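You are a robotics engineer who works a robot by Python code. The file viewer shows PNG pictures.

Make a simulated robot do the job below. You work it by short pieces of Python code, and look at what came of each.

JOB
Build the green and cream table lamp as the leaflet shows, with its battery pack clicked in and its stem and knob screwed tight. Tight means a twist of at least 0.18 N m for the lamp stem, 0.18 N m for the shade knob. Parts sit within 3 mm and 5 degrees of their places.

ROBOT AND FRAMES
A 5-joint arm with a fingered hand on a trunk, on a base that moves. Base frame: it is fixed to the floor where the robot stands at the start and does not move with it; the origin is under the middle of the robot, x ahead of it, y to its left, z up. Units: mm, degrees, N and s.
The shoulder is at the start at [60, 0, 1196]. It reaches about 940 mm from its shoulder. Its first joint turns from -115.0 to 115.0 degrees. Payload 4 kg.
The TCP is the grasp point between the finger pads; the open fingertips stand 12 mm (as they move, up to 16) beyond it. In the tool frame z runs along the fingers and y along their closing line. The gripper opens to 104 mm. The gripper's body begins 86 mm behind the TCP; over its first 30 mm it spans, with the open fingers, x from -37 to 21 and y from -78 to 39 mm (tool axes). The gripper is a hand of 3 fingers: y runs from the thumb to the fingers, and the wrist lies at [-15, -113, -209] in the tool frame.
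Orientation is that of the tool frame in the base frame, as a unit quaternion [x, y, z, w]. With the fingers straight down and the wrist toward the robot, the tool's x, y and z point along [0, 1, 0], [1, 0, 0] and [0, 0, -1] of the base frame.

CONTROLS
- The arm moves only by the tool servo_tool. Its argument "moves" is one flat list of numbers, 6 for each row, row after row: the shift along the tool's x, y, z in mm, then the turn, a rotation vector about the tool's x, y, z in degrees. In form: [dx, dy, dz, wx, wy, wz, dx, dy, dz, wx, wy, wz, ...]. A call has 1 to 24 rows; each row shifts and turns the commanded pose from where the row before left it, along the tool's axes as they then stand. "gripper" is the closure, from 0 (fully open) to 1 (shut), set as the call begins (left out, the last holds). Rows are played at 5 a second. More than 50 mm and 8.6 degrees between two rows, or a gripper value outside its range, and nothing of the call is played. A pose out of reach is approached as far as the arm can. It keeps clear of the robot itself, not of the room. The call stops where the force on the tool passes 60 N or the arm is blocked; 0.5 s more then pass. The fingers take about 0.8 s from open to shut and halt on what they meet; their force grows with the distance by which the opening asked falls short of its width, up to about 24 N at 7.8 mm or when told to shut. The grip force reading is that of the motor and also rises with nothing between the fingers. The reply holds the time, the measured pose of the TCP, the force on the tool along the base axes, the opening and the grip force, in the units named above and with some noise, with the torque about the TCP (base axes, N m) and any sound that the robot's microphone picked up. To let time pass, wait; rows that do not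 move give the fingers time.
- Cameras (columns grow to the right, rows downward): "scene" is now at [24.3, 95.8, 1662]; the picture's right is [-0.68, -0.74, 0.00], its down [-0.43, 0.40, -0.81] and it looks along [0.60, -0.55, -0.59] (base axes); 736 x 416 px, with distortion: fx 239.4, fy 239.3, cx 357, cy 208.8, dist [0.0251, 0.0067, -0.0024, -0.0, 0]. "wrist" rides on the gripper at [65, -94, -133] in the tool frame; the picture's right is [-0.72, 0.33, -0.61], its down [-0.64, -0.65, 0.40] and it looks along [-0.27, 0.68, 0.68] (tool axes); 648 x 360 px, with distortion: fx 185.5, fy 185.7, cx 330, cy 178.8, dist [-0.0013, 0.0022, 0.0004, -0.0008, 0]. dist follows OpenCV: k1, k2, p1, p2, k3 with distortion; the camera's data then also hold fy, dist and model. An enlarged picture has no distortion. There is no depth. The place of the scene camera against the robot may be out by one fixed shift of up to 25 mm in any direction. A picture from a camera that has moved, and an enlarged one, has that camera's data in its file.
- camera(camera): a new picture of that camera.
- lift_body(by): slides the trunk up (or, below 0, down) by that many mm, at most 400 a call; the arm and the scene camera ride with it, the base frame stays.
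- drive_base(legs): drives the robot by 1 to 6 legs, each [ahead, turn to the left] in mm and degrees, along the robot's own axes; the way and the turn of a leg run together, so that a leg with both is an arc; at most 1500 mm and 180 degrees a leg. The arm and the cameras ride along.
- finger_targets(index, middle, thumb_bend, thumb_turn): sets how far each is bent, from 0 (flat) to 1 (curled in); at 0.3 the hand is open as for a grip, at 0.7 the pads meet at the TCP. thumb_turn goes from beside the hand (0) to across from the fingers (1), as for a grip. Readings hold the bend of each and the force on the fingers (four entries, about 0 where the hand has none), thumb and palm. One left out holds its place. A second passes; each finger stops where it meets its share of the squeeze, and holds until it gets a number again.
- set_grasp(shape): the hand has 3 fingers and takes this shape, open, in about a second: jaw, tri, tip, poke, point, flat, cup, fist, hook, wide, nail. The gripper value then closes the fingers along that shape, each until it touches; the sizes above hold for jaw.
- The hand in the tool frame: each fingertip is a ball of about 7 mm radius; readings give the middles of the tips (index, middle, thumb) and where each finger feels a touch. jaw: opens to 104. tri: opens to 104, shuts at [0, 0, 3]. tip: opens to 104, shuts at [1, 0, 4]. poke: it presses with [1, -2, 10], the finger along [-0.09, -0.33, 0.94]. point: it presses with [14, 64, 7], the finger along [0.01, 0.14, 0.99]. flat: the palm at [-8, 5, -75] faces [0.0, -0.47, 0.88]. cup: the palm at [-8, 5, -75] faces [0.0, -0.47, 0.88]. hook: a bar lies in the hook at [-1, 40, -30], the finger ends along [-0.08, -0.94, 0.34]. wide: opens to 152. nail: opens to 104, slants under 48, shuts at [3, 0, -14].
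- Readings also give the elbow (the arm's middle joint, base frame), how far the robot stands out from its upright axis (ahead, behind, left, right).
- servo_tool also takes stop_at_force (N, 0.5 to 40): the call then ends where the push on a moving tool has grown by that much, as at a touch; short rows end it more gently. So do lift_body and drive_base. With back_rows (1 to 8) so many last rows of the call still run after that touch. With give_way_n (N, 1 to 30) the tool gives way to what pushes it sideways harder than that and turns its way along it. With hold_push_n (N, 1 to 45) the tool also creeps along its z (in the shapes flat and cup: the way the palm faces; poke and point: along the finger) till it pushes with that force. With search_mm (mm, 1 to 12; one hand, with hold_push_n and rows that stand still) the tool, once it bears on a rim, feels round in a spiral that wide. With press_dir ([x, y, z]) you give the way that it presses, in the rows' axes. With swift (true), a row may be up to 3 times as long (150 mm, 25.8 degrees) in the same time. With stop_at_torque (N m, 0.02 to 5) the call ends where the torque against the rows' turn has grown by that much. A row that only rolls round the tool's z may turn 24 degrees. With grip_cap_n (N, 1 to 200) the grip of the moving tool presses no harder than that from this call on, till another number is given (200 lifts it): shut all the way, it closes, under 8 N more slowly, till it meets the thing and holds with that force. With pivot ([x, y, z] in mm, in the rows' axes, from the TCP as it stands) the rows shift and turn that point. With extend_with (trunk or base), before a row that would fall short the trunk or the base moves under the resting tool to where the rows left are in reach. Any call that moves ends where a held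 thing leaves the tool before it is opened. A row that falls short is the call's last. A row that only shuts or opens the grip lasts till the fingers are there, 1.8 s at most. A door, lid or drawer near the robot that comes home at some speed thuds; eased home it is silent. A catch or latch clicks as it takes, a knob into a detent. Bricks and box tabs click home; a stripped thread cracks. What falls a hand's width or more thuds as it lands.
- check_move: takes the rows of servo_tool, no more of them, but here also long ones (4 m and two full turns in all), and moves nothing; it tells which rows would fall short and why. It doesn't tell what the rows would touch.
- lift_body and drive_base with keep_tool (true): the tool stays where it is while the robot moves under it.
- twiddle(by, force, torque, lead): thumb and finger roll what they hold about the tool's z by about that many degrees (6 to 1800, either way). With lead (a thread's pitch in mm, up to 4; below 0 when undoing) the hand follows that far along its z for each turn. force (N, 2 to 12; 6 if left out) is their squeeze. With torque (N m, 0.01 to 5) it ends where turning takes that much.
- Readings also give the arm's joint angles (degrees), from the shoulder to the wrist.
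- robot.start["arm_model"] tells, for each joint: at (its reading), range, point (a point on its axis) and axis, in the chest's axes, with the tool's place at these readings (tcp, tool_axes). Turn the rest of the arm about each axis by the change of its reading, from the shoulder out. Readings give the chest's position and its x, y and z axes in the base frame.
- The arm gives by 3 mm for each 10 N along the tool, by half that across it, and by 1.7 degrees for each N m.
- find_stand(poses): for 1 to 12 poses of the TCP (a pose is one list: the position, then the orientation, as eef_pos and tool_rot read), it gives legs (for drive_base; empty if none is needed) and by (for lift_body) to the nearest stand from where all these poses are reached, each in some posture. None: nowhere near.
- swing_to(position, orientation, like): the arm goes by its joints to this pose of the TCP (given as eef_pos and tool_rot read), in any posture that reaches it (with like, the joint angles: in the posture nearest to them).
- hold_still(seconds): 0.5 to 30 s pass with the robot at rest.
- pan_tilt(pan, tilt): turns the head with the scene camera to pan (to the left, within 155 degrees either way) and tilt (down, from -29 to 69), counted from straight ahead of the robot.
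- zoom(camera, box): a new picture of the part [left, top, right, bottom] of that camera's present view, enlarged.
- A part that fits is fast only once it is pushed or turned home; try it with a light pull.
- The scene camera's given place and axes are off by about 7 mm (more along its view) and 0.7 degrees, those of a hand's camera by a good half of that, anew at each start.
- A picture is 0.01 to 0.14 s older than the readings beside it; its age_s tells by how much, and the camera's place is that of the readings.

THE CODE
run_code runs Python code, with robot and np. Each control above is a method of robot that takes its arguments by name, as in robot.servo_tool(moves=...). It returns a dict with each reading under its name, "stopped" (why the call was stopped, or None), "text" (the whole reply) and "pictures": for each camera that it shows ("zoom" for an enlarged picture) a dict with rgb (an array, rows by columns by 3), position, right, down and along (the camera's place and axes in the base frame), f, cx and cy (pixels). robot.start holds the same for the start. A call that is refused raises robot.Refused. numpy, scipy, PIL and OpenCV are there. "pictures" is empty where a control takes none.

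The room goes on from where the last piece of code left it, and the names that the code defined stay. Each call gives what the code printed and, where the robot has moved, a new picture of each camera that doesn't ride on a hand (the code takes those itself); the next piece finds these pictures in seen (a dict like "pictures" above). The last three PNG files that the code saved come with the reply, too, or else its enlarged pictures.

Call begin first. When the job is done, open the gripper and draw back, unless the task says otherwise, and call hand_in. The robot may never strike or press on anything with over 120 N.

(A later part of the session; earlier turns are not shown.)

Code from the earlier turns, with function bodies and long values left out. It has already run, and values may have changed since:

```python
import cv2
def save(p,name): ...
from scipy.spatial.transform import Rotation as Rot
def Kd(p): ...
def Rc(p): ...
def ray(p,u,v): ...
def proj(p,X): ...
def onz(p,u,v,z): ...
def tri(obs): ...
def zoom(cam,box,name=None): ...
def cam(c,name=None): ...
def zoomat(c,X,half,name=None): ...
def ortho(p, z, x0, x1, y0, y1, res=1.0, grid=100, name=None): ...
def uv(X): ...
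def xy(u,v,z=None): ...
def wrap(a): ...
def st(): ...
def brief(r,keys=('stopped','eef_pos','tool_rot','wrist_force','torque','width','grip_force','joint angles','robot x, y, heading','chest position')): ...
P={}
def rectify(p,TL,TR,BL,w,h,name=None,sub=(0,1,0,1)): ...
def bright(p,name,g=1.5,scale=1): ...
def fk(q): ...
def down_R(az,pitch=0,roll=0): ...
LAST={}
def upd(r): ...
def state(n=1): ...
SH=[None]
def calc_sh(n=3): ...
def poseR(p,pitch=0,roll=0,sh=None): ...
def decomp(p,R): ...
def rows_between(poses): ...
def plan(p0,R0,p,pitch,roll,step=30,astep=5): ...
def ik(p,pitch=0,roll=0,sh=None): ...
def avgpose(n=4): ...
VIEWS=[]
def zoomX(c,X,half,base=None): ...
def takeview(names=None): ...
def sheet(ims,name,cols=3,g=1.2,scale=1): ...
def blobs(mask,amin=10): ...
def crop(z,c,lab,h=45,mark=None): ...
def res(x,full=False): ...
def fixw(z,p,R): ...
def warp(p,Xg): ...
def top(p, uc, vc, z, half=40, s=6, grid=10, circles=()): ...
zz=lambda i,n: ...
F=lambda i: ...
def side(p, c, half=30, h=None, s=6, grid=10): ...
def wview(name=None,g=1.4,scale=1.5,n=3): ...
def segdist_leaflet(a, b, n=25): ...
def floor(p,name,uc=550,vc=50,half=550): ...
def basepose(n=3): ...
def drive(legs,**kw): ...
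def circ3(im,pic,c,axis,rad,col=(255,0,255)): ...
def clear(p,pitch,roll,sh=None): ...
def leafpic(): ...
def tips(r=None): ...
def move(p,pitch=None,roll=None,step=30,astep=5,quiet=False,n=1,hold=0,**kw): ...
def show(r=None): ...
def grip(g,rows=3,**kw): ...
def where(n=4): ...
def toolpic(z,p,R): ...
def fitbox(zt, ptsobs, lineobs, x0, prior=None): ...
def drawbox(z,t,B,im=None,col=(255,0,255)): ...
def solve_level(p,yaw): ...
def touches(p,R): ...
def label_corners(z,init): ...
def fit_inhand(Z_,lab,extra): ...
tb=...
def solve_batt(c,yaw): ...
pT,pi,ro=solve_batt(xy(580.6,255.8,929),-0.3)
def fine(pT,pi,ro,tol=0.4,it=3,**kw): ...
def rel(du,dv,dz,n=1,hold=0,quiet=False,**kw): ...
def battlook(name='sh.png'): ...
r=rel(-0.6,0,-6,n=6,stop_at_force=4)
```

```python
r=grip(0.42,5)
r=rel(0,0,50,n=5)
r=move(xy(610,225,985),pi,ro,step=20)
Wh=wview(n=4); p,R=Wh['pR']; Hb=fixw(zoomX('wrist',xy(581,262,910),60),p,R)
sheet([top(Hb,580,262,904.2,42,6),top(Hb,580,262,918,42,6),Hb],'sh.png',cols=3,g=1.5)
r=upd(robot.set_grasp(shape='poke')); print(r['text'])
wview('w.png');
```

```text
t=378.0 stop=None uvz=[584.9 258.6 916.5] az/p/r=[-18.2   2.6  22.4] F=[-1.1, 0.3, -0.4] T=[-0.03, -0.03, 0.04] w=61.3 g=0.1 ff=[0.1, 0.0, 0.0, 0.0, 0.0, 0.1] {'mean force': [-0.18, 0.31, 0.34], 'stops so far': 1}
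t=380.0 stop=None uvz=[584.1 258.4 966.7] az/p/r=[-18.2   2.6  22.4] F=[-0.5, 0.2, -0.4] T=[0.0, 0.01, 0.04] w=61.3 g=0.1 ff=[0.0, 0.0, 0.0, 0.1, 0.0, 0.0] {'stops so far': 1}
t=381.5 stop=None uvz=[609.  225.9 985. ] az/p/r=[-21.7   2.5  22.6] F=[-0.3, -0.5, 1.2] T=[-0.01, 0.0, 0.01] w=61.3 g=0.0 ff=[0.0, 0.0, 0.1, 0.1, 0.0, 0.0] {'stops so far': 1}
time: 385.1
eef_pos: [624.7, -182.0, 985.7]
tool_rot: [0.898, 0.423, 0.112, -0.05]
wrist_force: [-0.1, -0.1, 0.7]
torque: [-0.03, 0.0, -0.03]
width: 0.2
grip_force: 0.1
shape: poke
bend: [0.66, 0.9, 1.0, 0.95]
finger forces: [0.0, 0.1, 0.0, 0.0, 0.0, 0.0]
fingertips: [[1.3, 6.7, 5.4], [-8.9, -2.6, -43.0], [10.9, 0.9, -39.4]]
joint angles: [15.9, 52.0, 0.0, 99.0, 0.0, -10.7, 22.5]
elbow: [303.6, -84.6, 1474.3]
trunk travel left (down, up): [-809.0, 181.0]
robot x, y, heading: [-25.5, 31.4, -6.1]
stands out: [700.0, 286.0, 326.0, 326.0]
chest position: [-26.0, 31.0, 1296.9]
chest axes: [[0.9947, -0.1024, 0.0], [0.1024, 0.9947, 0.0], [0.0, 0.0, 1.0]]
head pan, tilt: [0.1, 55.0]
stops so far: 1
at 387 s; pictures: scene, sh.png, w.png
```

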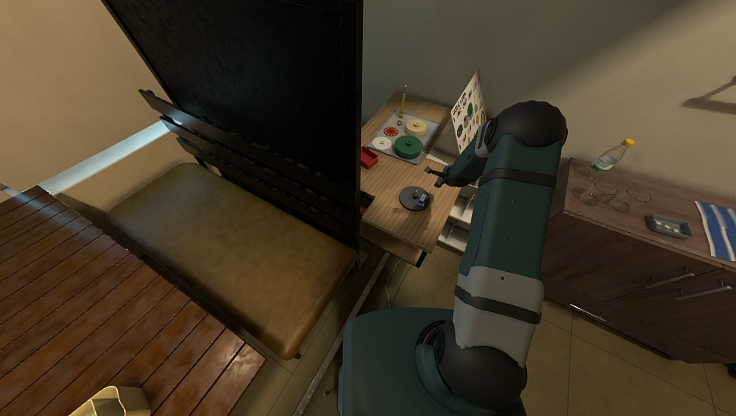

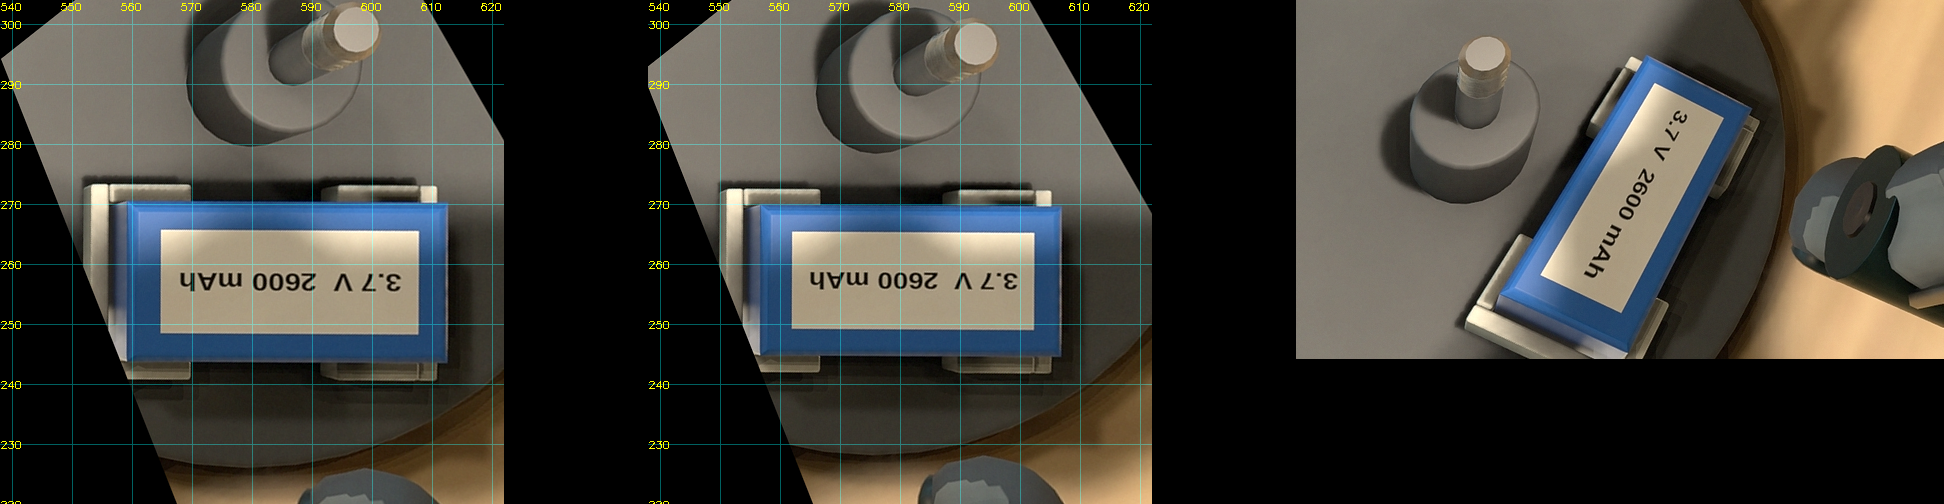

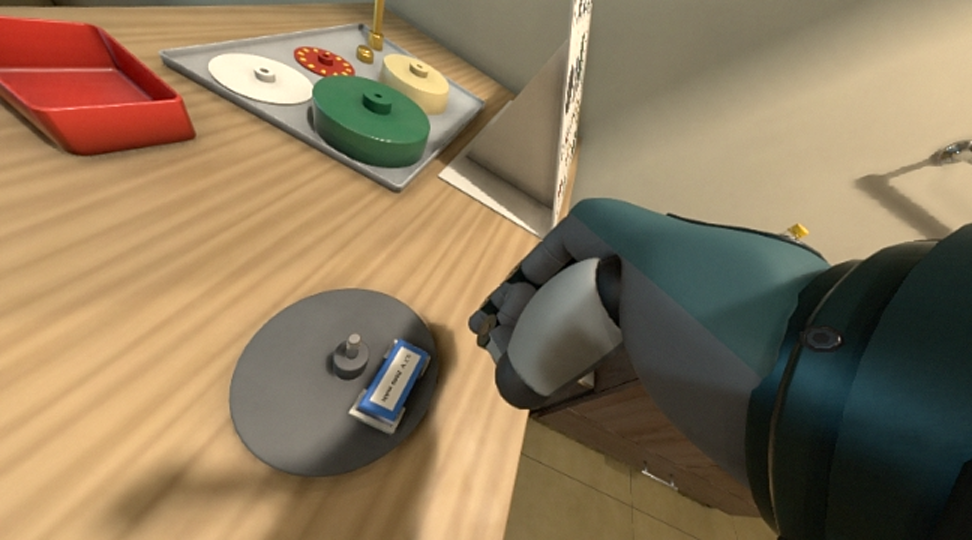

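```python
pi,ro=10,18
tipb=np.array([1.3,6.7,5.4])
def tcp_for(X,off,pi,ro):
    p=np.array(X,float)
    for _ in range(5): p=X-poseR(p,pi,ro)@off
    return p
pT=tcp_for(xy(582,257,935),tipb,pi,ro)
r=move(pT+[0,0,40],pi,ro,step=15)
r=move(pT,pi,ro,step=8,n=3,stop_at_force=2); p,R=where(); print(uv(p+R@tipb))
r=rel(0,0,-14,n=14,stop_at_force=3); p,R=where(); print(uv(p+R@np.array(LAST['fingertips'][0])),touches(p,R))
Hb=fixw(zoomX('wrist',xy(579,258,915),70),p,R); bright(Hb,'z.png',1.6,1.5)
```

```text
t=388.4 stop=None uvz=[573.7 253.7 976.8] az/p/r=[-18.1  10.   17.8] F=[0.6, -0.3, -0.2] T=[0.0, -0.01, 0.01] w=0.2 g=0.0 ff=[0.0, 0.0, 0.1, 0.0, 0.0, 0.1] {'stops so far': 1}
t=391.8 stop=None uvz=[576.  254.4 939.7] az/p/r=[-18.1  10.   17.8] F=[0.0, -0.6, -0.2] T=[-0.02, 0.01, 0.04] w=0.2 g=0.1 ff=[0.0, 0.0, 0.0, 0.1, 0.0, 0.1] {'stops so far': 1}
avg uvz [575.8 254.4 940. ] az/p/r [-18.1  10.1  17.8] Fmean [-0.34, 0.3, -0.06]
[582.9 257.4 936. ]
t=398.0 stop=stopped in row 14: the force on the tool changed by as much as was asked; the commanded pose now lies on the row's line, as far along as the tool got uvz=[574.9 254.5 925.8] az/p/r=[-18.   10.1  17.8] F=[-0.4, -0.6, 2.4] T=[0.02, 0.0, 0.0] w=0.2 g=0.0 ff=[1.9, 0.1, 0.0, 0.1, 0.1, 0.1] {'touch': [[-3.2, 2.3, 9.7], None, None], 'heard': 'snap', 'stops so far': 1, 'stopped in row 14': "the force on the tool changed by as much as was asked; the commanded pose now lies on the row's line, as far along as the tool got"}
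avg uvz [575.2 254.5 927.4] az/p/r [-18.1  10.   17.8] Fmean [-0.12, -0.31, 1.47]
[574.9 256.6 925.4] [array([578.9, 254.9, 917.6]), None, None]
at 400 s; pictures: scene, z.png
```

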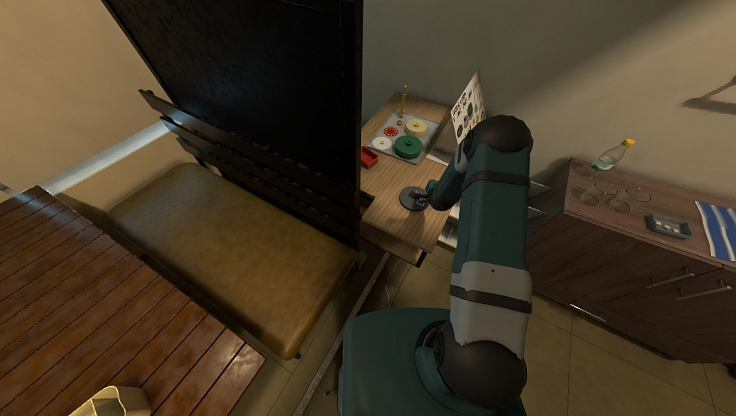

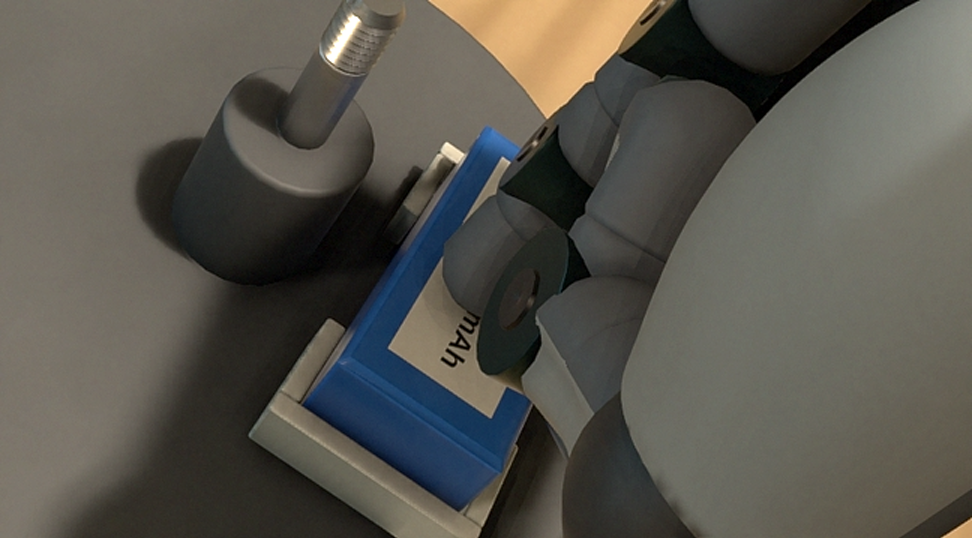

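```python
r=rel(3,0,4,n=2)
r=rel(0,0,-6,n=6,stop_at_force=3); p,R=where(); print(uv(p+R@np.array(LAST['fingertips'][0])),touches(p,R))
r=rel(0,0,-8,n=8,stop_at_force=10); p,R=where(); print(uv(p+R@np.array(LAST['fingertips'][0])),touches(p,R))
r=rel(0,0,40,n=5)
r=move(xy(610,225,985),2.6,22.4,step=20)
Wh=wview(n=4); p,R=Wh['pR']; Hb=fixw(zoomX('wrist',xy(581,262,910),60),p,R)
sheet([top(Hb,580,262,904.2,42,6),top(Hb,580,262,918,42,6),Hb],'sh.png',cols=3,g=1.5)
```

```text
t=401.5 stop=None uvz=[577.8 255.  931. ] az/p/r=[-18.1  10.1  17.8] F=[0.5, 0.2, -0.3] T=[-0.02, 0.02, -0.03] w=0.2 g=0.0 ff=[0.1, 0.0, 0.0, 0.0, 0.0, 0.0] {'stops so far': 1}
t=403.8 stop=stopped in row 6: the force on the tool changed by as much as was asked; the commanded pose now lies on the row's line, as far along as the tool got uvz=[577.8 255.3 927.3] az/p/r=[-18.1  10.1  17.8] F=[0.0, -0.6, 0.1] T=[-0.02, -0.01, 0.0] w=0.2 g=0.0 ff=[0.1, 0.0, 0.0, 0.0, 0.0, 0.1] {'stops so far': 1, 'stopped in row 6': "the force on the tool changed by as much as was asked; the commanded pose now lies on the row's line, as far along as the tool got"}
avg uvz [577.9 254.8 928. ] az/p/r [-18.1  10.1  17.8] Fmean [0.04, 0.15, 0.37]
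[577.  257.2 925.4] [array([580.7, 254.3, 919. ]), None, None]
t=408.3 stop=stopped in row 7: the force on the tool changed by as much as was asked; the commanded pose now lies on the row's line, as far along as the tool got uvz=[579.2 255.3 927.5] az/p/r=[-18.1  10.6  17.6] F=[0.1, 1.4, 3.8] T=[0.01, -0.03, 0.01] w=0.2 g=0.1 ff=[3.4, 0.0, 0.0, 0.0, 0.0, 0.0] {'touch': [[-3.1, 2.8, 9.8], None, None], 'stops so far': 1, 'stopped in row 7': "the force on the tool changed by as much as was asked; the commanded pose now lies on the row's line, as far along as the tool got"}
avg uvz [578.4 255.  926.4] az/p/r [-18.1  10.5  17.7] Fmean [-0.77, 0.98, 3.08]
[579.6 257.7 924.3] [array([583.1, 254.8, 917. ]), None, None]
t=412.3 stop=None uvz=[578.9 255.3 967. ] az/p/r=[-18.1  10.5  17.7] F=[-0.4, -0.3, 0.8] T=[-0.01, 0.03, 0.0] w=0.2 g=0.0 ff=[0.0, 0.0, 0.1, 0.1, 0.0, 0.0] {'stops so far': 1}
t=413.8 stop=None uvz=[610.  225.5 983.1] az/p/r=[-21.8   2.4  22.8] F=[-0.4, -0.4, 0.4] T=[-0.02, 0.04, 0.0] w=0.2 g=0.1 ff=[0.0, 0.0, 0.1, 0.0, 0.0, 0.0] {'stops so far': 1}
at 416 s; pictures: scene, sh.png
```

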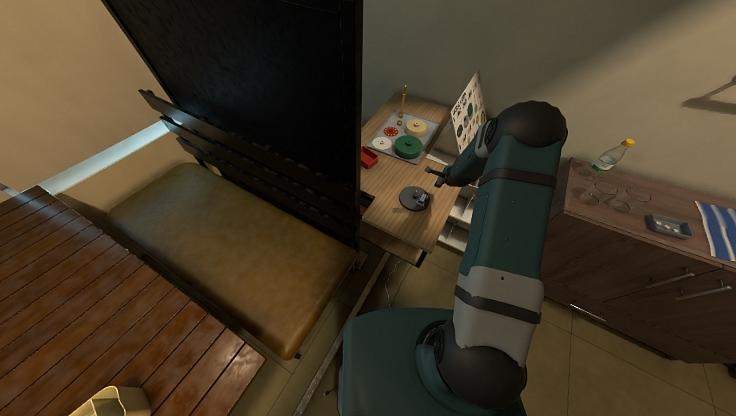

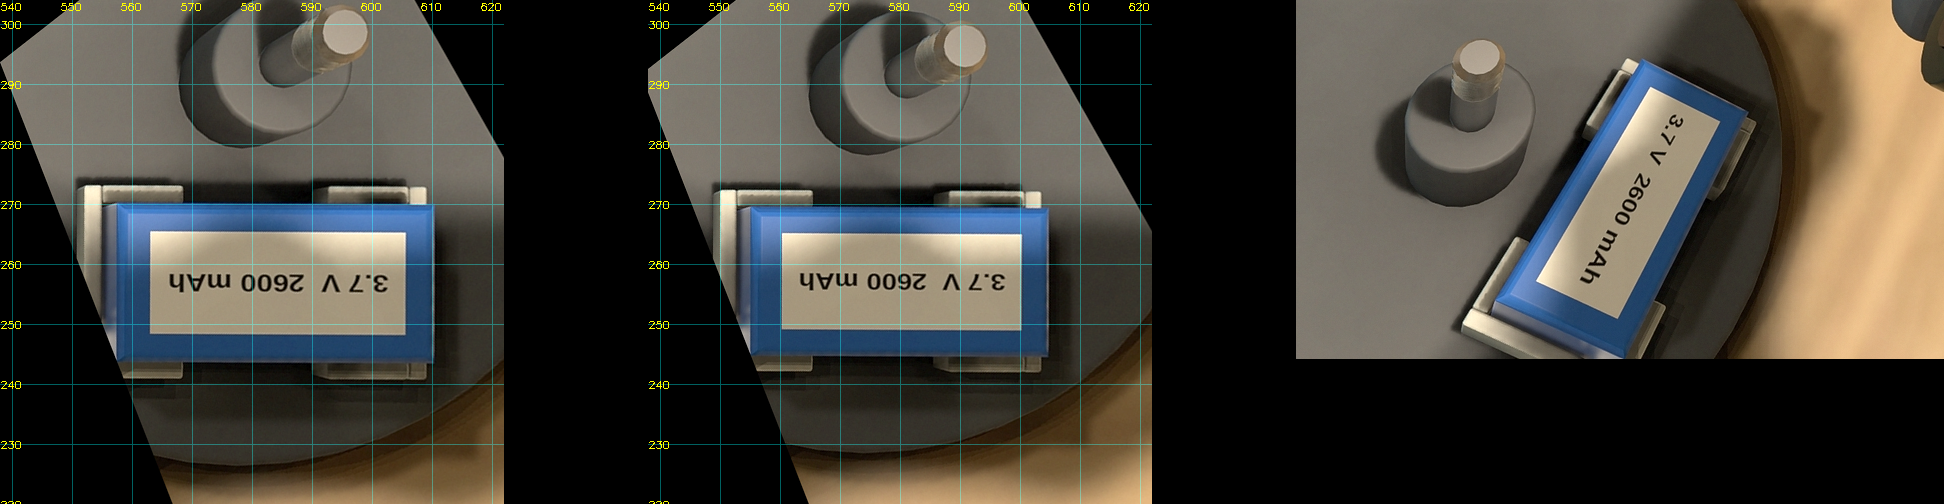

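```python
r=move(xy(560,200,1100),0,0,step=25)
r=move(xy(440,170,1220),0,0,step=25)
r=upd(robot.set_grasp(shape='jaw'))
def goto(u,v,heading,back=False):
    c,h=basepose(); d=np.array([u,v])-c[:2]; a=np.degrees(np.arctan2(d[1],d[0])); L=np.linalg.norm(d)
    if back: a=a+180; L=-L
    legs=[]
    if abs(L)>5:
        if abs(wrap(a-h))>0.5: legs.append([0,wrap(a-h)])
        legs.append([L,0])
    else: a=h
    if heading is not None and abs(wrap(heading-a))>0.5: legs.append([0,wrap(heading-a)])
    return drive(legs)
c,h=goto(345,-95,55)
for z in (1250,1300,1350,1400):
    sh=np.array([*SH[0][:2],z]); print(z,clear(xy(857.6,444,936),0,0,sh),[ (ik(xy(580,290,zz_),0,0,sh)['q'],ik(xy(580,290,zz_),0,0,sh)['ok']) for zz_ in (930,1010)])
robot.pan_tilt(pan=5,tilt=55);
```

```text
t=418.2 stop=None uvz=[ 559.5  201.8 1101.7] az/p/r=[-21.5  -0.    0.2] F=[-0.7, -0.6, -0.2] T=[-0.03, 0.02, -0.03] w=0.2 g=0.0 ff=[0.0, 0.1, 0.0, 0.0, 0.1, 0.0] {'stops so far': 1}
t=420.7 stop=None uvz=[ 440.8  169.9 1218.3] az/p/r=[-21.6  -0.    0.2] F=[-0.4, 1.1, 0.4] T=[-0.05, 0.02, -0.02] w=0.2 g=0.1 ff=[0.0, 0.1, 0.0, 0.0, 0.0, 0.0] {'stops so far': 1}
drive None 7.8s [ 349.2  -99.1 1296.6] 54.3 sh [ 384.3  -50.4 1296.6] {'stops so far': 1}
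1250 37.4915964241052 [(array([ 38.2, 141.5, -36.6]), np.True_), (array([ 20.8, 145. , -22.8]), np.True_)]
1300 37.4915964241052 [(array([ 48.7, 137.4, -43.1]), np.True_), (array([ 31.7, 143.2, -31.9]), np.True_)]
1350 37.4915964241052 [(array([ 58.7, 132.3, -47.9]), np.True_), (array([ 42.4, 140. , -39.5]), np.True_)]
1400 37.4915964241052 [(array([ 68. , 126. , -51.1]), np.True_), (array([ 52.8, 135.5, -45.3]), np.True_)]
at 434 s; pictures: scene
```

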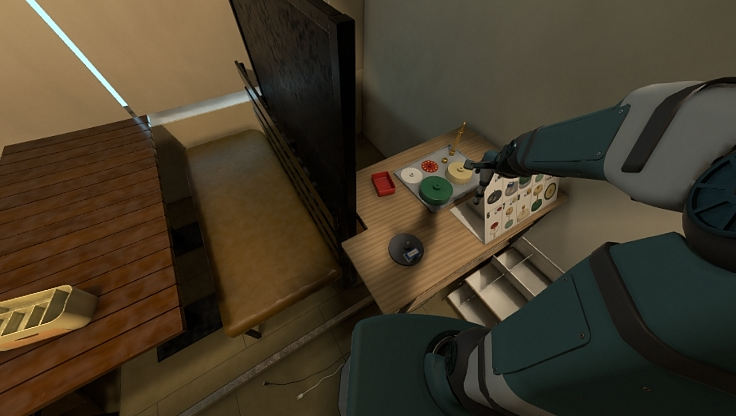

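```python
def look(X,half=54,n=4):
    p,R=state(n); z=zoomX('wrist',X,half); z=fixw(z,p,R); z['pR']=(p,R); return z
r=move(xy(660,330,1100),0,0,step=25)
r=move(xy(660,330,1000),0,0,step=25)
S1=look(xy(581,290,940))
r=move(xy(590,290,1000),0,0,step=25)
S2_=look(xy(581,290,940))
print([round(clear(xy(590+(857-590)*s,290+(460-290)*s,1020),0,0)) for s in np.linspace(0,1,8)])
r=move(xy(740,420,1020),0,0,step=25)
r=move(xy(870,470,1010),0,0,step=20)
G1=look(P['green'])
sheet([top(S1,581,290,947.5,15,14,5),top(S2_,581,290,947.5,15,14,5),top(G1,857.6,444,939.5,30,7,5)],'sh.png',g=1.5)
```

```text
t=435.9 stop=None uvz=[ 661.   331.4 1099.8] az/p/r=[15.8 -0.2  0.2] F=[0.5, 0.4, 0.1] T=[0.0, -0.01, -0.03] w=103.1 g=0.0 ff=[0.1, 0.0, 0.1, 0.0, 0.0, 0.1] {'stops so far': 1}
t=437.6 stop=None uvz=[661.4 330.1 999.6] az/p/r=[15.5 -0.2  0.1] F=[0.0, -1.2, -0.4] T=[0.03, 0.0, -0.02] w=103.1 g=0.0 ff=[0.0, 0.0, 0.0, 0.1, 0.1, 0.0] {'stops so far': 1}
t=441.4 stop=None uvz=[ 589.   290.8 1000.2] az/p/r=[20.5  0.1 -0.1] F=[0.8, 0.0, -0.6] T=[0.02, 0.01, 0.0] w=103.1 g=0.0 ff=[0.0, 0.0, 0.0, 0.0, 0.0, 0.0] {'stops so far': 1}
[217, 180, 145, 114, 88, 68, 58, 60]
t=446.0 stop=None uvz=[ 740.7  419.3 1021.4] az/p/r=[14.9 -0.3 -0. ] F=[0.0, -0.3, 0.0] T=[0.0, -0.01, 0.01] w=103.1 g=0.0 ff=[0.0, 0.1, 0.1, 0.0, 0.0, 0.0] {'stops so far': 1}
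t=448.2 stop=None uvz=[ 869.3  469.8 1007.7] az/p/r=[ 9.3 -0.2  0.1] F=[-0.1, 0.3, 0.2] T=[-0.01, 0.0, -0.02] w=103.1 g=0.1 ff=[0.1, 0.0, 0.0, 0.0, 0.0, 0.1] {'stops so far': 1}
at 450 s; pictures: scene, sh.png
```

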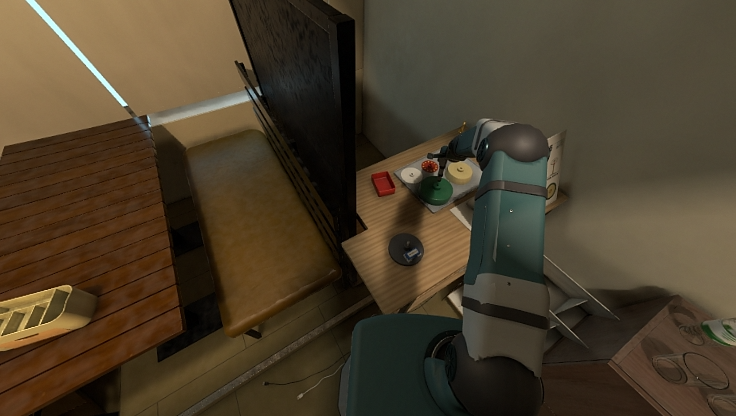

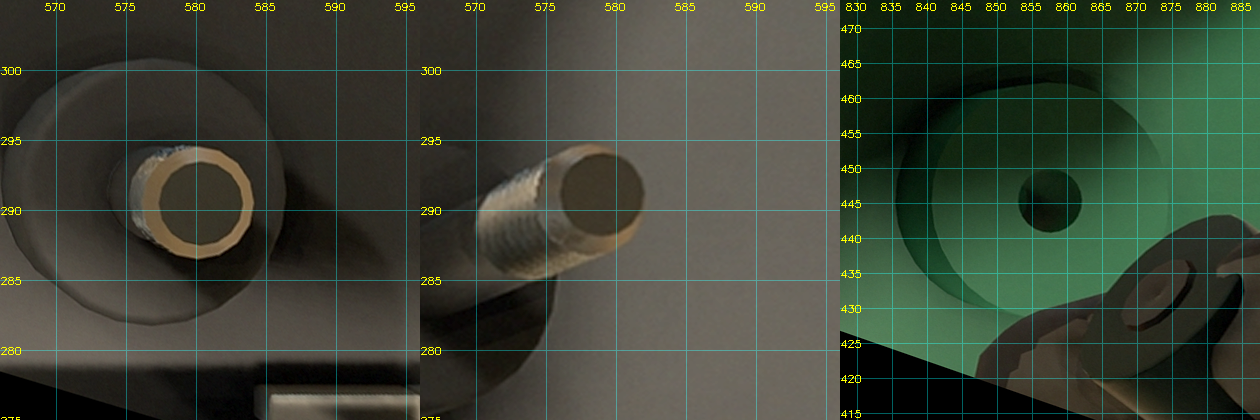

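```python
P['stud']=xy(580.5,290.8,947); P['green']=xy(857.6,445.3,939.5)
pT=tcp_for(xy(857.6,445.3,938.5),np.array([-1.7,-0.5,0]),0,0)
r=move(pT+[0,0,25],0,0,step=15,gripper=0.48,grip_cap_n=20)
r=move(pT,0,0,step=4,n=3,stop_at_force=2); p,R=where(); print(uv(pT))
r=grip(1.0,8,grip_cap_n=18); print(LAST['fingertips'])
G2=look(P['green'],70,3)
r=rel(0,0,16,n=4); 
G3=look(P['green']+[0,0,16],70,3); print(LAST['mean force'],LAST['fingertips'])
sheet([G2,G3],'sh.png',cols=2,g=1.6,scale=1.3)
```

```text
t=452.0 stop=None uvz=[855.9 446.6 964.2] az/p/r=[ 8.7 -0.1  0.2] F=[0.1, -0.8, -0.9] T=[0.03, 0.01, -0.04] w=48.4 g=0.1 ff=[0.1, 0.1, 0.0, 0.0, 0.0, 0.0] {'stops so far': 1}
t=455.4 stop=None uvz=[857.8 447.6 937.7] az/p/r=[8.7 0.3 0.1] F=[0.0, -0.6, 0.4] T=[0.01, 0.0, 0.0] w=53.3 g=0.0 ff=[0.0, 0.1, 0.0, 0.1, 0.1, 0.1] {'stops so far': 1}
avg uvz [857.7 447.6 937.8] az/p/r [8.7 0.3 0.1] Fmean [-0.05, 0.19, -0.04]
[856.7 446.9 938.5]
t=460.4 stop=None uvz=[857.6 447.7 937.5] az/p/r=[8.7 0.3 0.1] F=[0.7, -0.3, -0.2] T=[0.01, 0.0, 0.05] w=23.3 g=18.1 ff=[10.6, 6.0, 0.0, 0.0, 15.0, 0.0] {'mean force': [0.07, 0.14, 0.03], 'touch': [[3.5, 11.9, 3.9], [-11.0, 14.1, 2.8], [-0.8, -16.7, 3.2]], 'stops so far': 1}
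[[4.6, 17.0, 3.8], [-10.8, 18.6, 2.9], [0.2, -21.5, 3.4]]
t=463.6 stop=None uvz=[856.7 447.9 953.8] az/p/r=[8.8 0.3 0.1] F=[0.2, -0.5, -1.6] T=[-0.03, -0.01, -0.01] w=22.2 g=18.0 ff=[9.3, 6.7, 0.0, 0.0, 15.9, 0.0] {'touch': [[4.9, 13.0, 3.6], [-10.7, 13.9, 4.0], [-2.3, -18.0, 3.9]], 'stops so far': 1}
[0.18, -0.09, -1.64] [[5.4, 15.9, 4.1], [-10.5, 18.5, 4.0], [1.8, -22.3, 3.9]]
at 465 s; pictures: scene, sh.png
```

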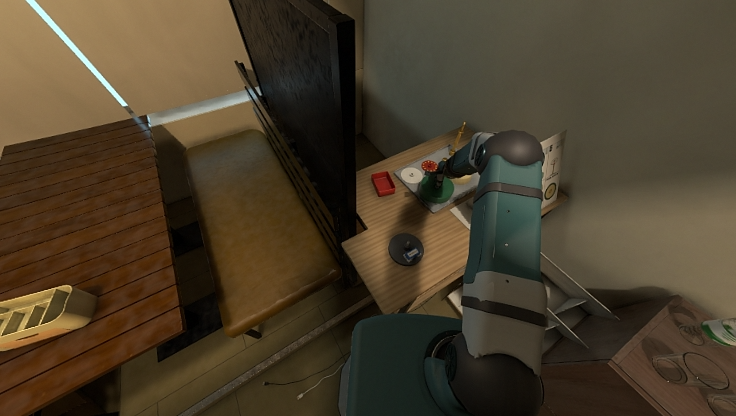

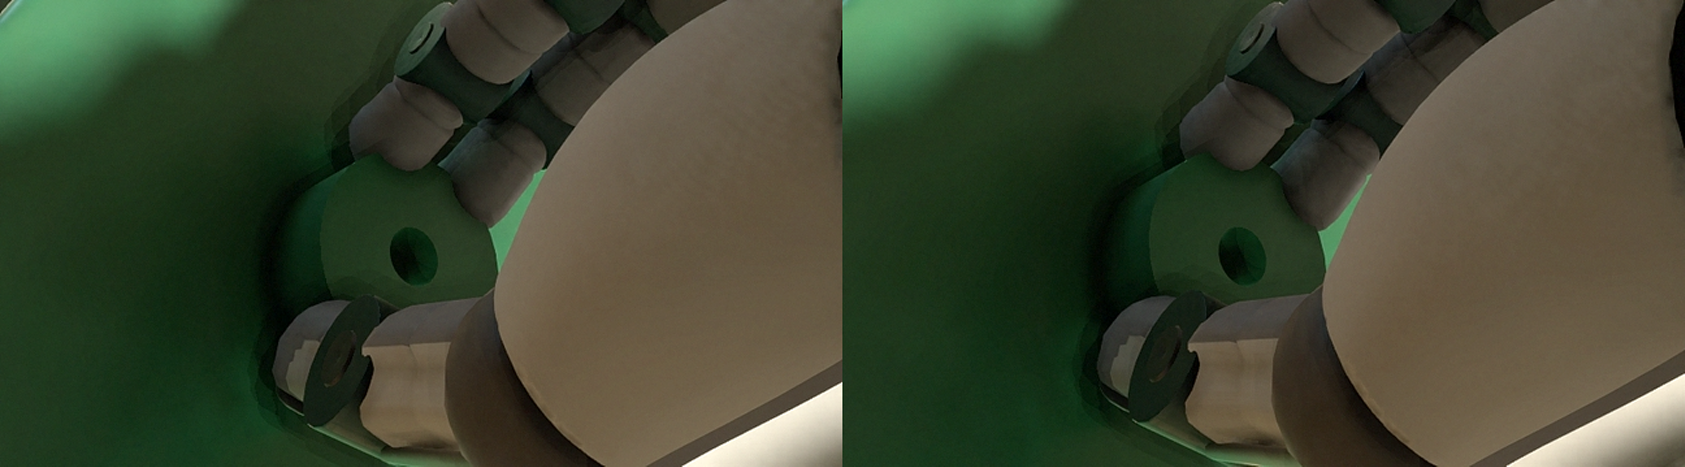

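```python
r=move(xy(850,450,1015),0,0,step=12)
r=move(xy(720,400,1020),0,0,step=15)
r=move(xy(660,350,1020),0,0,step=15)
G4=look(np.array(LAST['eef_pos'])+[0,0,-10],150); p,R=G4['pR']
G5=look(p,54)
def ttop(z,zt,half=25,s=10,grid=5,circles=(),c=(0,0)):
    # view in tool frame on plane tool z=zt ; right = -x, up = +y
    q=toolpic(z,None,None); n=int(2*half*s); a=(np.arange(n)-n/2)/s; XX,YY=np.meshgrid(c[0]-a,c[1]-a)
    im=warp(q,np.dstack([XX,YY,np.full_like(XX,zt)])); ov=im.copy()
    for g in np.arange(-(half//grid)*grid,half+1,grid):
        j=int(round((c[0]-g)*s+n/2)); cv2.line(ov,(j,0),(j,n),(0,255,255),1)
        j2=int(round((c[1]-g)*s+n/2)); cv2.line(ov,(0,j2),(n,j2),(0,255,255),1)
        for w in (im,ov): cv2.putText(w,str(int(g)),(j-6,10),0,0.35,(255,255,0),1); cv2.putText(w,str(int(g)),(0,j2+4),0,0.35,(255,255,0),1)
    im=cv2.addWeighted(im,0.8,ov,0.2,0)
    for (cx_,cy_,rr) in circles: cv2.circle(im,(int(round(((c[0]-cx_)*s+n/2)*16)),int(round(((c[1]-cy_)*s+n/2)*16))),int(rr*s*16),(255,0,255),1,cv2.LINE_AA,4)
    return im
sheet([ttop(G2,-1.8,25,10),ttop(G5,-1.8,25,10),ttop(G4,12.2,85,3,10,circles=[(-2,-1,72)])],'sh.png',g=1.7)
sheet([top(VIEWS[1]['z']['green'],857.6,444,925.5,85,3,10,circles=[(857.6,444,72)]),G4],'sh2.png',cols=2,g=1.6)
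```

```text
t=467.2 stop=None uvz=[ 850.6  448.1 1014.2] az/p/r=[ 9.2 -0.1 -0.1] F=[0.5, 0.1, -1.6] T=[0.01, 0.0, 0.03] w=22.3 g=17.8 ff=[9.4, 6.6, 0.0, 0.0, 15.6, 0.1] {'touch': [[5.5, 11.4, 3.8], [-9.2, 15.1, 4.2], [-1.4, -17.1, 3.1]], 'stops so far': 1}
t=470.1 stop=None uvz=[ 719.8  398.2 1020.7] az/p/r=[15.1  0.2 -0.2] F=[0.7, 0.0, -1.5] T=[-0.03, 0.01, -0.02] w=22.3 g=18.2 ff=[9.4, 6.7, 0.0, 0.1, 15.5, 0.0] {'touch': [[4.5, 12.0, 3.6], [-10.5, 14.1, 4.2], [-1.6, -17.2, 3.7]], 'stops so far': 1}
t=472.2 stop=None uvz=[ 660.   349.9 1021.1] az/p/r=[17.2 -0.1 -0.1] F=[-0.2, 0.0, -1.4] T=[0.02, 0.01, 0.0] w=22.2 g=17.9 ff=[9.4, 6.7, 0.0, 0.0, 15.3, 0.0] {'touch': [[4.5, 11.6, 4.3], [-9.8, 14.0, 4.5], [-0.9, -16.9, 3.1]], 'stops so far': 1}
at 476 s; pictures: scene, sh.png, sh2.png
```

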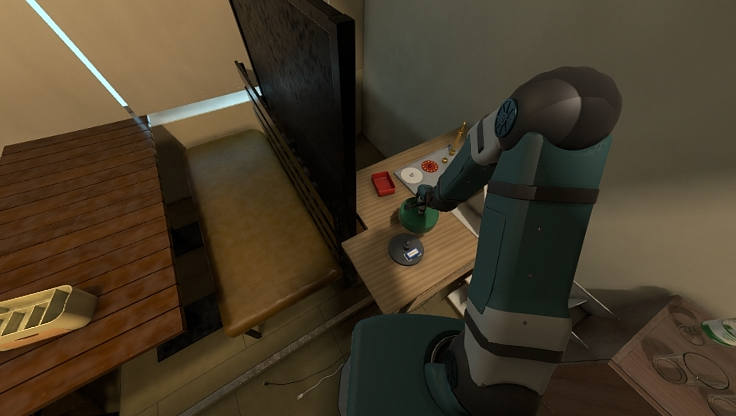

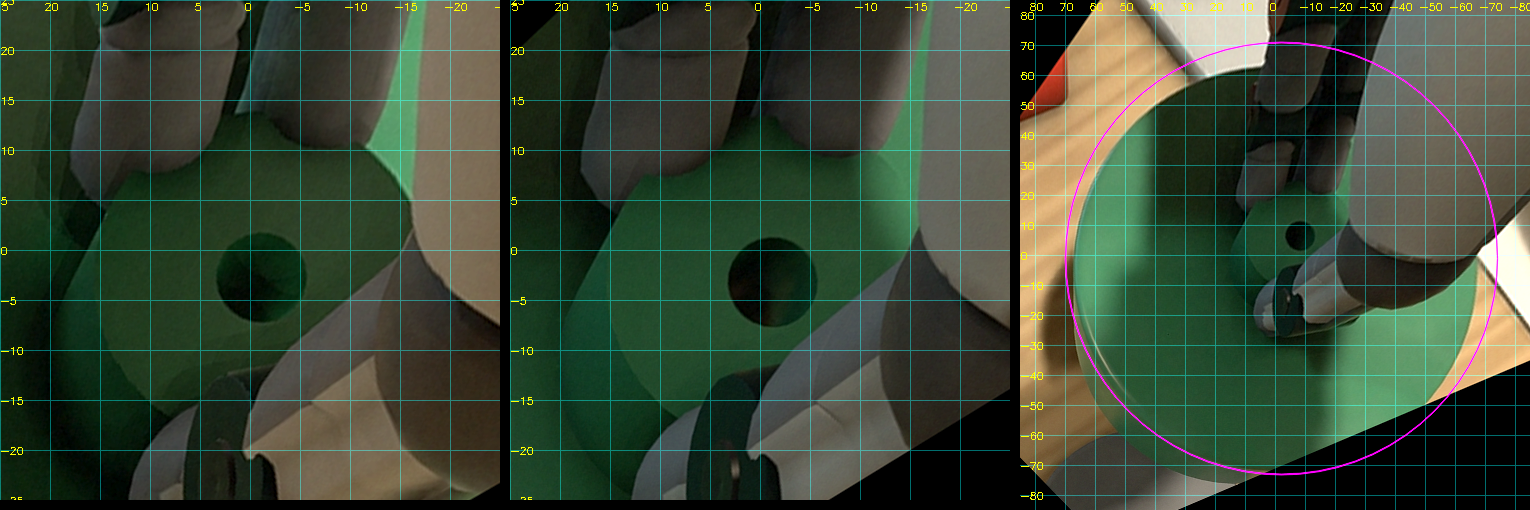

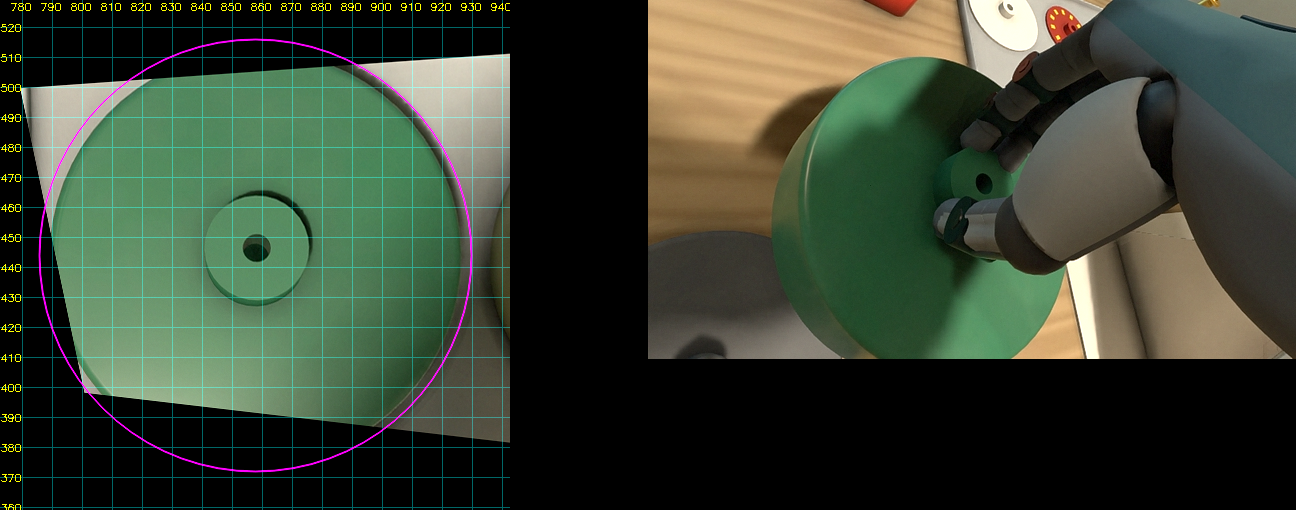

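```python
off=np.array([-1.2,-3.2,-1.8])
def center(X,off,tol=0.45,it=4,pi=0,ro=0,**kw):
    for _ in range(it):
        p,R=state(4); e=X-(p+R@off)
        ea=np.degrees(Rot.from_matrix(R.T@poseR(p,pi,ro)).magnitude())
        print('  err',uv(e).round(2).tolist(),round(ea,2))
        if np.linalg.norm(e[:2])<tol and abs(e[2])<1.5 and ea<0.6: break
        pT=tcp_for(X,off,pi,ro) if ea>=0.6 else p+e*0.85
        _,pi0,ro0=decomp(p,R)
        rows=plan(p,R,pT,pi if ea>=0.6 else pi0,ro if ea>=0.6 else ro0,4,2)
        r=upd(robot.servo_tool(moves=[float(x) for row in rows for x in row],**kw))
        if r['stopped']: show(r); break
    return p,R
r=move(tcp_for(xy(580.5,290.8,1020),off,0,0),0,0,step=15)
r=move(tcp_for(xy(580.5,290.8,972),off,0,0),0,0,step=6,n=3,stop_at_force=2.5)
p,R=center(xy(580.5,290.8,970),off,stop_at_force=2.5)
r=rel(0,0,-16,n=16,stop_at_force=2.5); p,R=where(); print('hole',uv(p+R@off))
G5=look(p,60,1); sheet([G5,zoomX('scene',p,50)],'sh.png',cols=2,g=1.7)
```

```text
t=479.2 stop=None uvz=[ 583.1  293.5 1020.2] az/p/r=[21.1  0.2 -0.2] F=[0.6, 0.8, -0.6] T=[0.01, 0.04, 0.01] w=22.2 g=17.7 ff=[9.7, 7.5, 0.0, 0.1, 15.5, 0.1] {'touch': [[4.6, 11.7, 3.4], [-9.0, 14.9, 4.1], [-2.6, -16.7, 3.0]], 'stops so far': 1}
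t=483.2 stop=None uvz=[580.6 294.9 969.4] az/p/r=[21.6  0.1  0.2] F=[0.1, -0.2, -1.8] T=[0.01, 0.01, 0.03] w=22.3 g=18.5 ff=[11.9, 7.2, 0.1, 0.0, 15.3, 0.0] {'touch': [[2.9, 11.3, 4.1], [-9.2, 14.1, 3.7], [-1.2, -17.1, 3.1]], 'stops so far': 1}
  err [0.62, -0.58, -1.38] 0.38
  err [1.81, 0.67, 0.51] 0.39
  err [-1.34, -1.42, -0.49] 0.18
  err [0.39, 0.74, 0.91] 0.2
t=495.8 stop=stopped in row 5: the force on the tool changed by as much as was asked; the commanded pose now lies on the row's line, as far along as the tool got uvz=[581.3 293.3 966.2] az/p/r=[21.4  0.   0.1] F=[0.0, -0.7, -0.3] T=[-0.02, 0.01, 0.03] w=23.0 g=18.6 ff=[11.1, 7.5, 0.0, 0.0, 16.0, 0.0] {'touch': [[3.6, 12.5, 4.2], [-9.6, 14.7, 2.9], [-1.0, -17.3, 3.6]], 'stops so far': 1, 'stopped in row 5': "the force on the tool changed by as much as was asked; the commanded pose now lies on the row's line, as far along as the tool got"}
avg uvz [581.3 293.3 966.2] az/p/r [21.4  0.   0.1] Fmean [-0.28, -0.36, -0.61]
hole [580.6 289.9 968. ]
at 498 s; pictures: scene, sh.png
```

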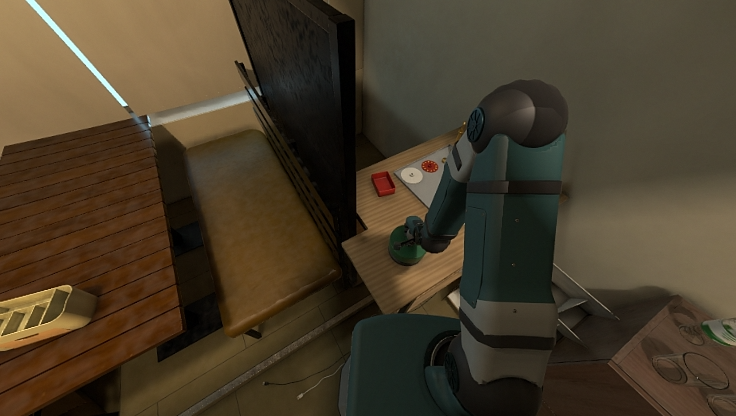

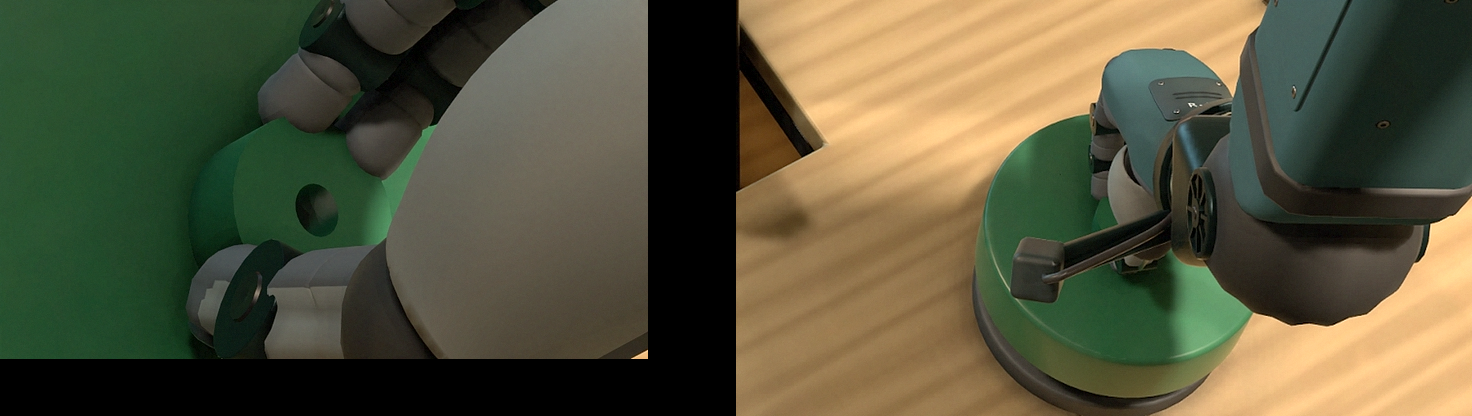

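```python
def force(sec=1.5):
    r=upd(robot.hold_still(seconds=sec)); f=np.array(r['mean force']); return uv(f).round(2)
print(force().tolist())
r=rel(0,0,-3,n=3,stop_at_force=5); p,R=where(); print('hole',uv(p+R@off),force().tolist())
```

```text
[0.06, 0.1, -0.46]
t=501.6 stop=stopped in row 3: the force on the tool changed by as much as was asked; the commanded pose now lies on the row's line, as far along as the tool got uvz=[581.2 293.5 966. ] az/p/r=[21.4  0.   0.1] F=[-0.1, -0.7, 0.4] T=[0.01, 0.01, 0.0] w=23.0 g=18.4 ff=[11.1, 7.7, 0.1, 0.0, 16.2, 0.0] {'touch': [[3.5, 11.8, 3.6], [-8.8, 14.1, 3.1], [-0.2, -17.4, 2.8]], 'stops so far': 1, 'stopped in row 3': "the force on the tool changed by as much as was asked; the commanded pose now lies on the row's line, as far along as the tool got"}
avg uvz [581.2 293.5 966.1] az/p/r [21.4  0.   0.1] Fmean [0.15, -0.03, 0.35]
hole [580.5 290.2 967.9] [-0.04, 0.06, 0.37]
at 505 s; pictures: scene
```

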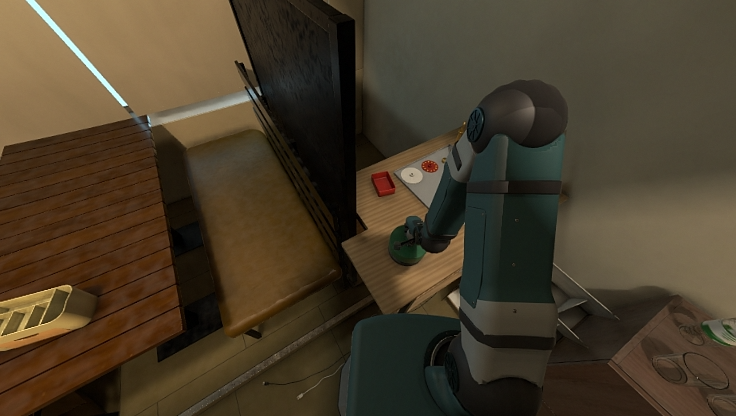

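```python
r=upd(robot.servo_tool(moves=[0.]*6*3,hold_push_n=6,search_mm=4)); show(r); print(r['text'].split('head pan')[1])
p,R=where(); print('hole',uv(p+R@off),force().tolist())
G5=look(p,60,1); sheet([G5,zoomX('scene',p,50)],'sh.png',cols=2,g=1.7)
```

```text
t=513.1 stop=stopped in row 3: it sank and bears again, or is held from two sides; the commanded pose is now the measured one uvz=[578.4 294.1 938.1] az/p/r=[21.9  0.3  0.2] F=[-1.6, -0.5, 1.6] T=[0.0, 0.0, -0.02] w=23.1 g=17.9 ff=[9.8, 6.6, 0.0, 0.1, 16.6, 0.0] {'mean force': [-0.47, 0.36, 0.89], 'touch': [[4.0, 11.0, 4.6], [-9.9, 13.4, 3.0], [-1.1, -16.6, 3.3]], 'the tool went since the first touch': [-2.6, 1.9, -27.9], 'stops so far': 1, 'stopped in row 3': 'it sank and bears again, or is held from two sides; the commanded pose is now the measured one'}
, tilt: [5.0, 55.0]
stops so far: 1
stopped in row 3: it sank and bears again, or is held from two sides; the commanded pose is now the measured one
avg uvz [578.3 294.  938.2] az/p/r [21.9  0.3  0.2] Fmean [-0.85, 0.53, 0.53]
hole [577.6 290.7 940. ] [-1.37, -0.45, 0.58]
at 517 s; pictures: scene, sh.png
```

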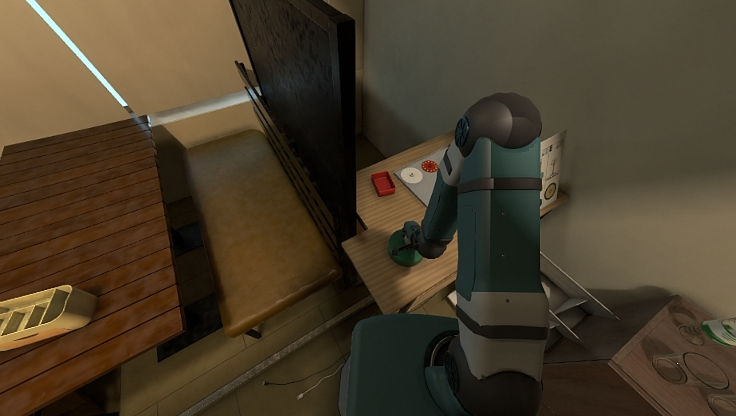

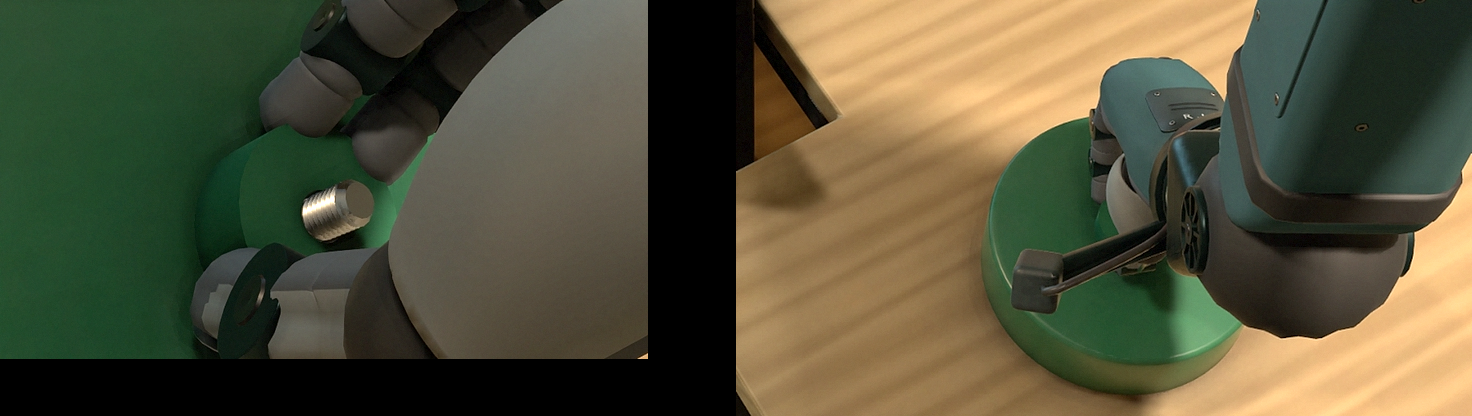

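```python
r=grip(0.48,5)
r=rel(0,0,55,n=6)
r=move(xy(660,330,1000),0,0,step=25,gripper=0.0)
S1=look(xy(578,290,940))
r=move(xy(590,290,1000),0,0,step=25)
S2_=look(xy(578,290,940))
r=move(xy(520,240,1000),0,0,step=25)
S3_=look(xy(578,290,940),70)
sheet([top(S1,578,290,947,20,10,5),top(S2_,578,290,947,20,10,5),top(S3_,578,290,947,20,10,5),top(S1,578,290,940,20,10,5),top(S2_,578,290,940,20,10,5),top(S3_,578,290,940,20,10,5)],'sh.png',g=1.5)
```

```text
t=519.1 stop=None uvz=[577.8 293.9 937. ] az/p/r=[22.   0.3  0.2] F=[0.3, -0.2, -1.3] T=[0.01, -0.01, -0.02] w=54.2 g=0.0 ff=[0.1, 0.0, 0.0, 0.0, 0.1, 0.1] {'mean force': [-0.26, 0.25, 0.11], 'stops so far': 1}
t=521.2 stop=None uvz=[578.5 295.1 993. ] az/p/r=[21.9  0.4  0.2] F=[0.4, -0.2, 0.4] T=[-0.02, -0.02, -0.04] w=54.2 g=0.0 ff=[0.0, 0.0, 0.1, 0.0, 0.0, 0.1] {'stops so far': 1}
t=522.9 stop=None uvz=[660.  330.  999.3] az/p/r=[15.7 -0.2  0.2] F=[-1.1, -0.2, -0.4] T=[0.02, 0.01, -0.02] w=96.7 g=0.1 ff=[0.0, 0.1, 0.0, 0.1, 0.0, 0.1] {'stops so far': 1}
t=527.4 stop=None uvz=[ 591.9  290.2 1000.4] az/p/r=[19.9  0.1 -0.4] F=[-0.6, -0.6, 0.4] T=[0.01, 0.01, 0.0] w=97.2 g=0.1 ff=[0.0, 0.0, 0.1, 0.0, 0.0, 0.0] {'stops so far': 1}
t=531.3 stop=None uvz=[565.7 273.1 998.4] az/p/r=[21.8 -0.1 -0.3] F=[-0.1, -1.7, 0.1] T=[0.02, -0.01, 0.03] w=97.3 g=0.1 ff=[0.0, 0.1, 0.0, 0.1, 0.1, 0.0] {'out of reach, approached as far as the arm can': 'row 2 (row 2: joint 3 at its end (1 is at the shoulder); short by 13.0 mm and 1.0 degrees)', 'stops so far': 1}
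at 534 s; pictures: scene, sh.png
```

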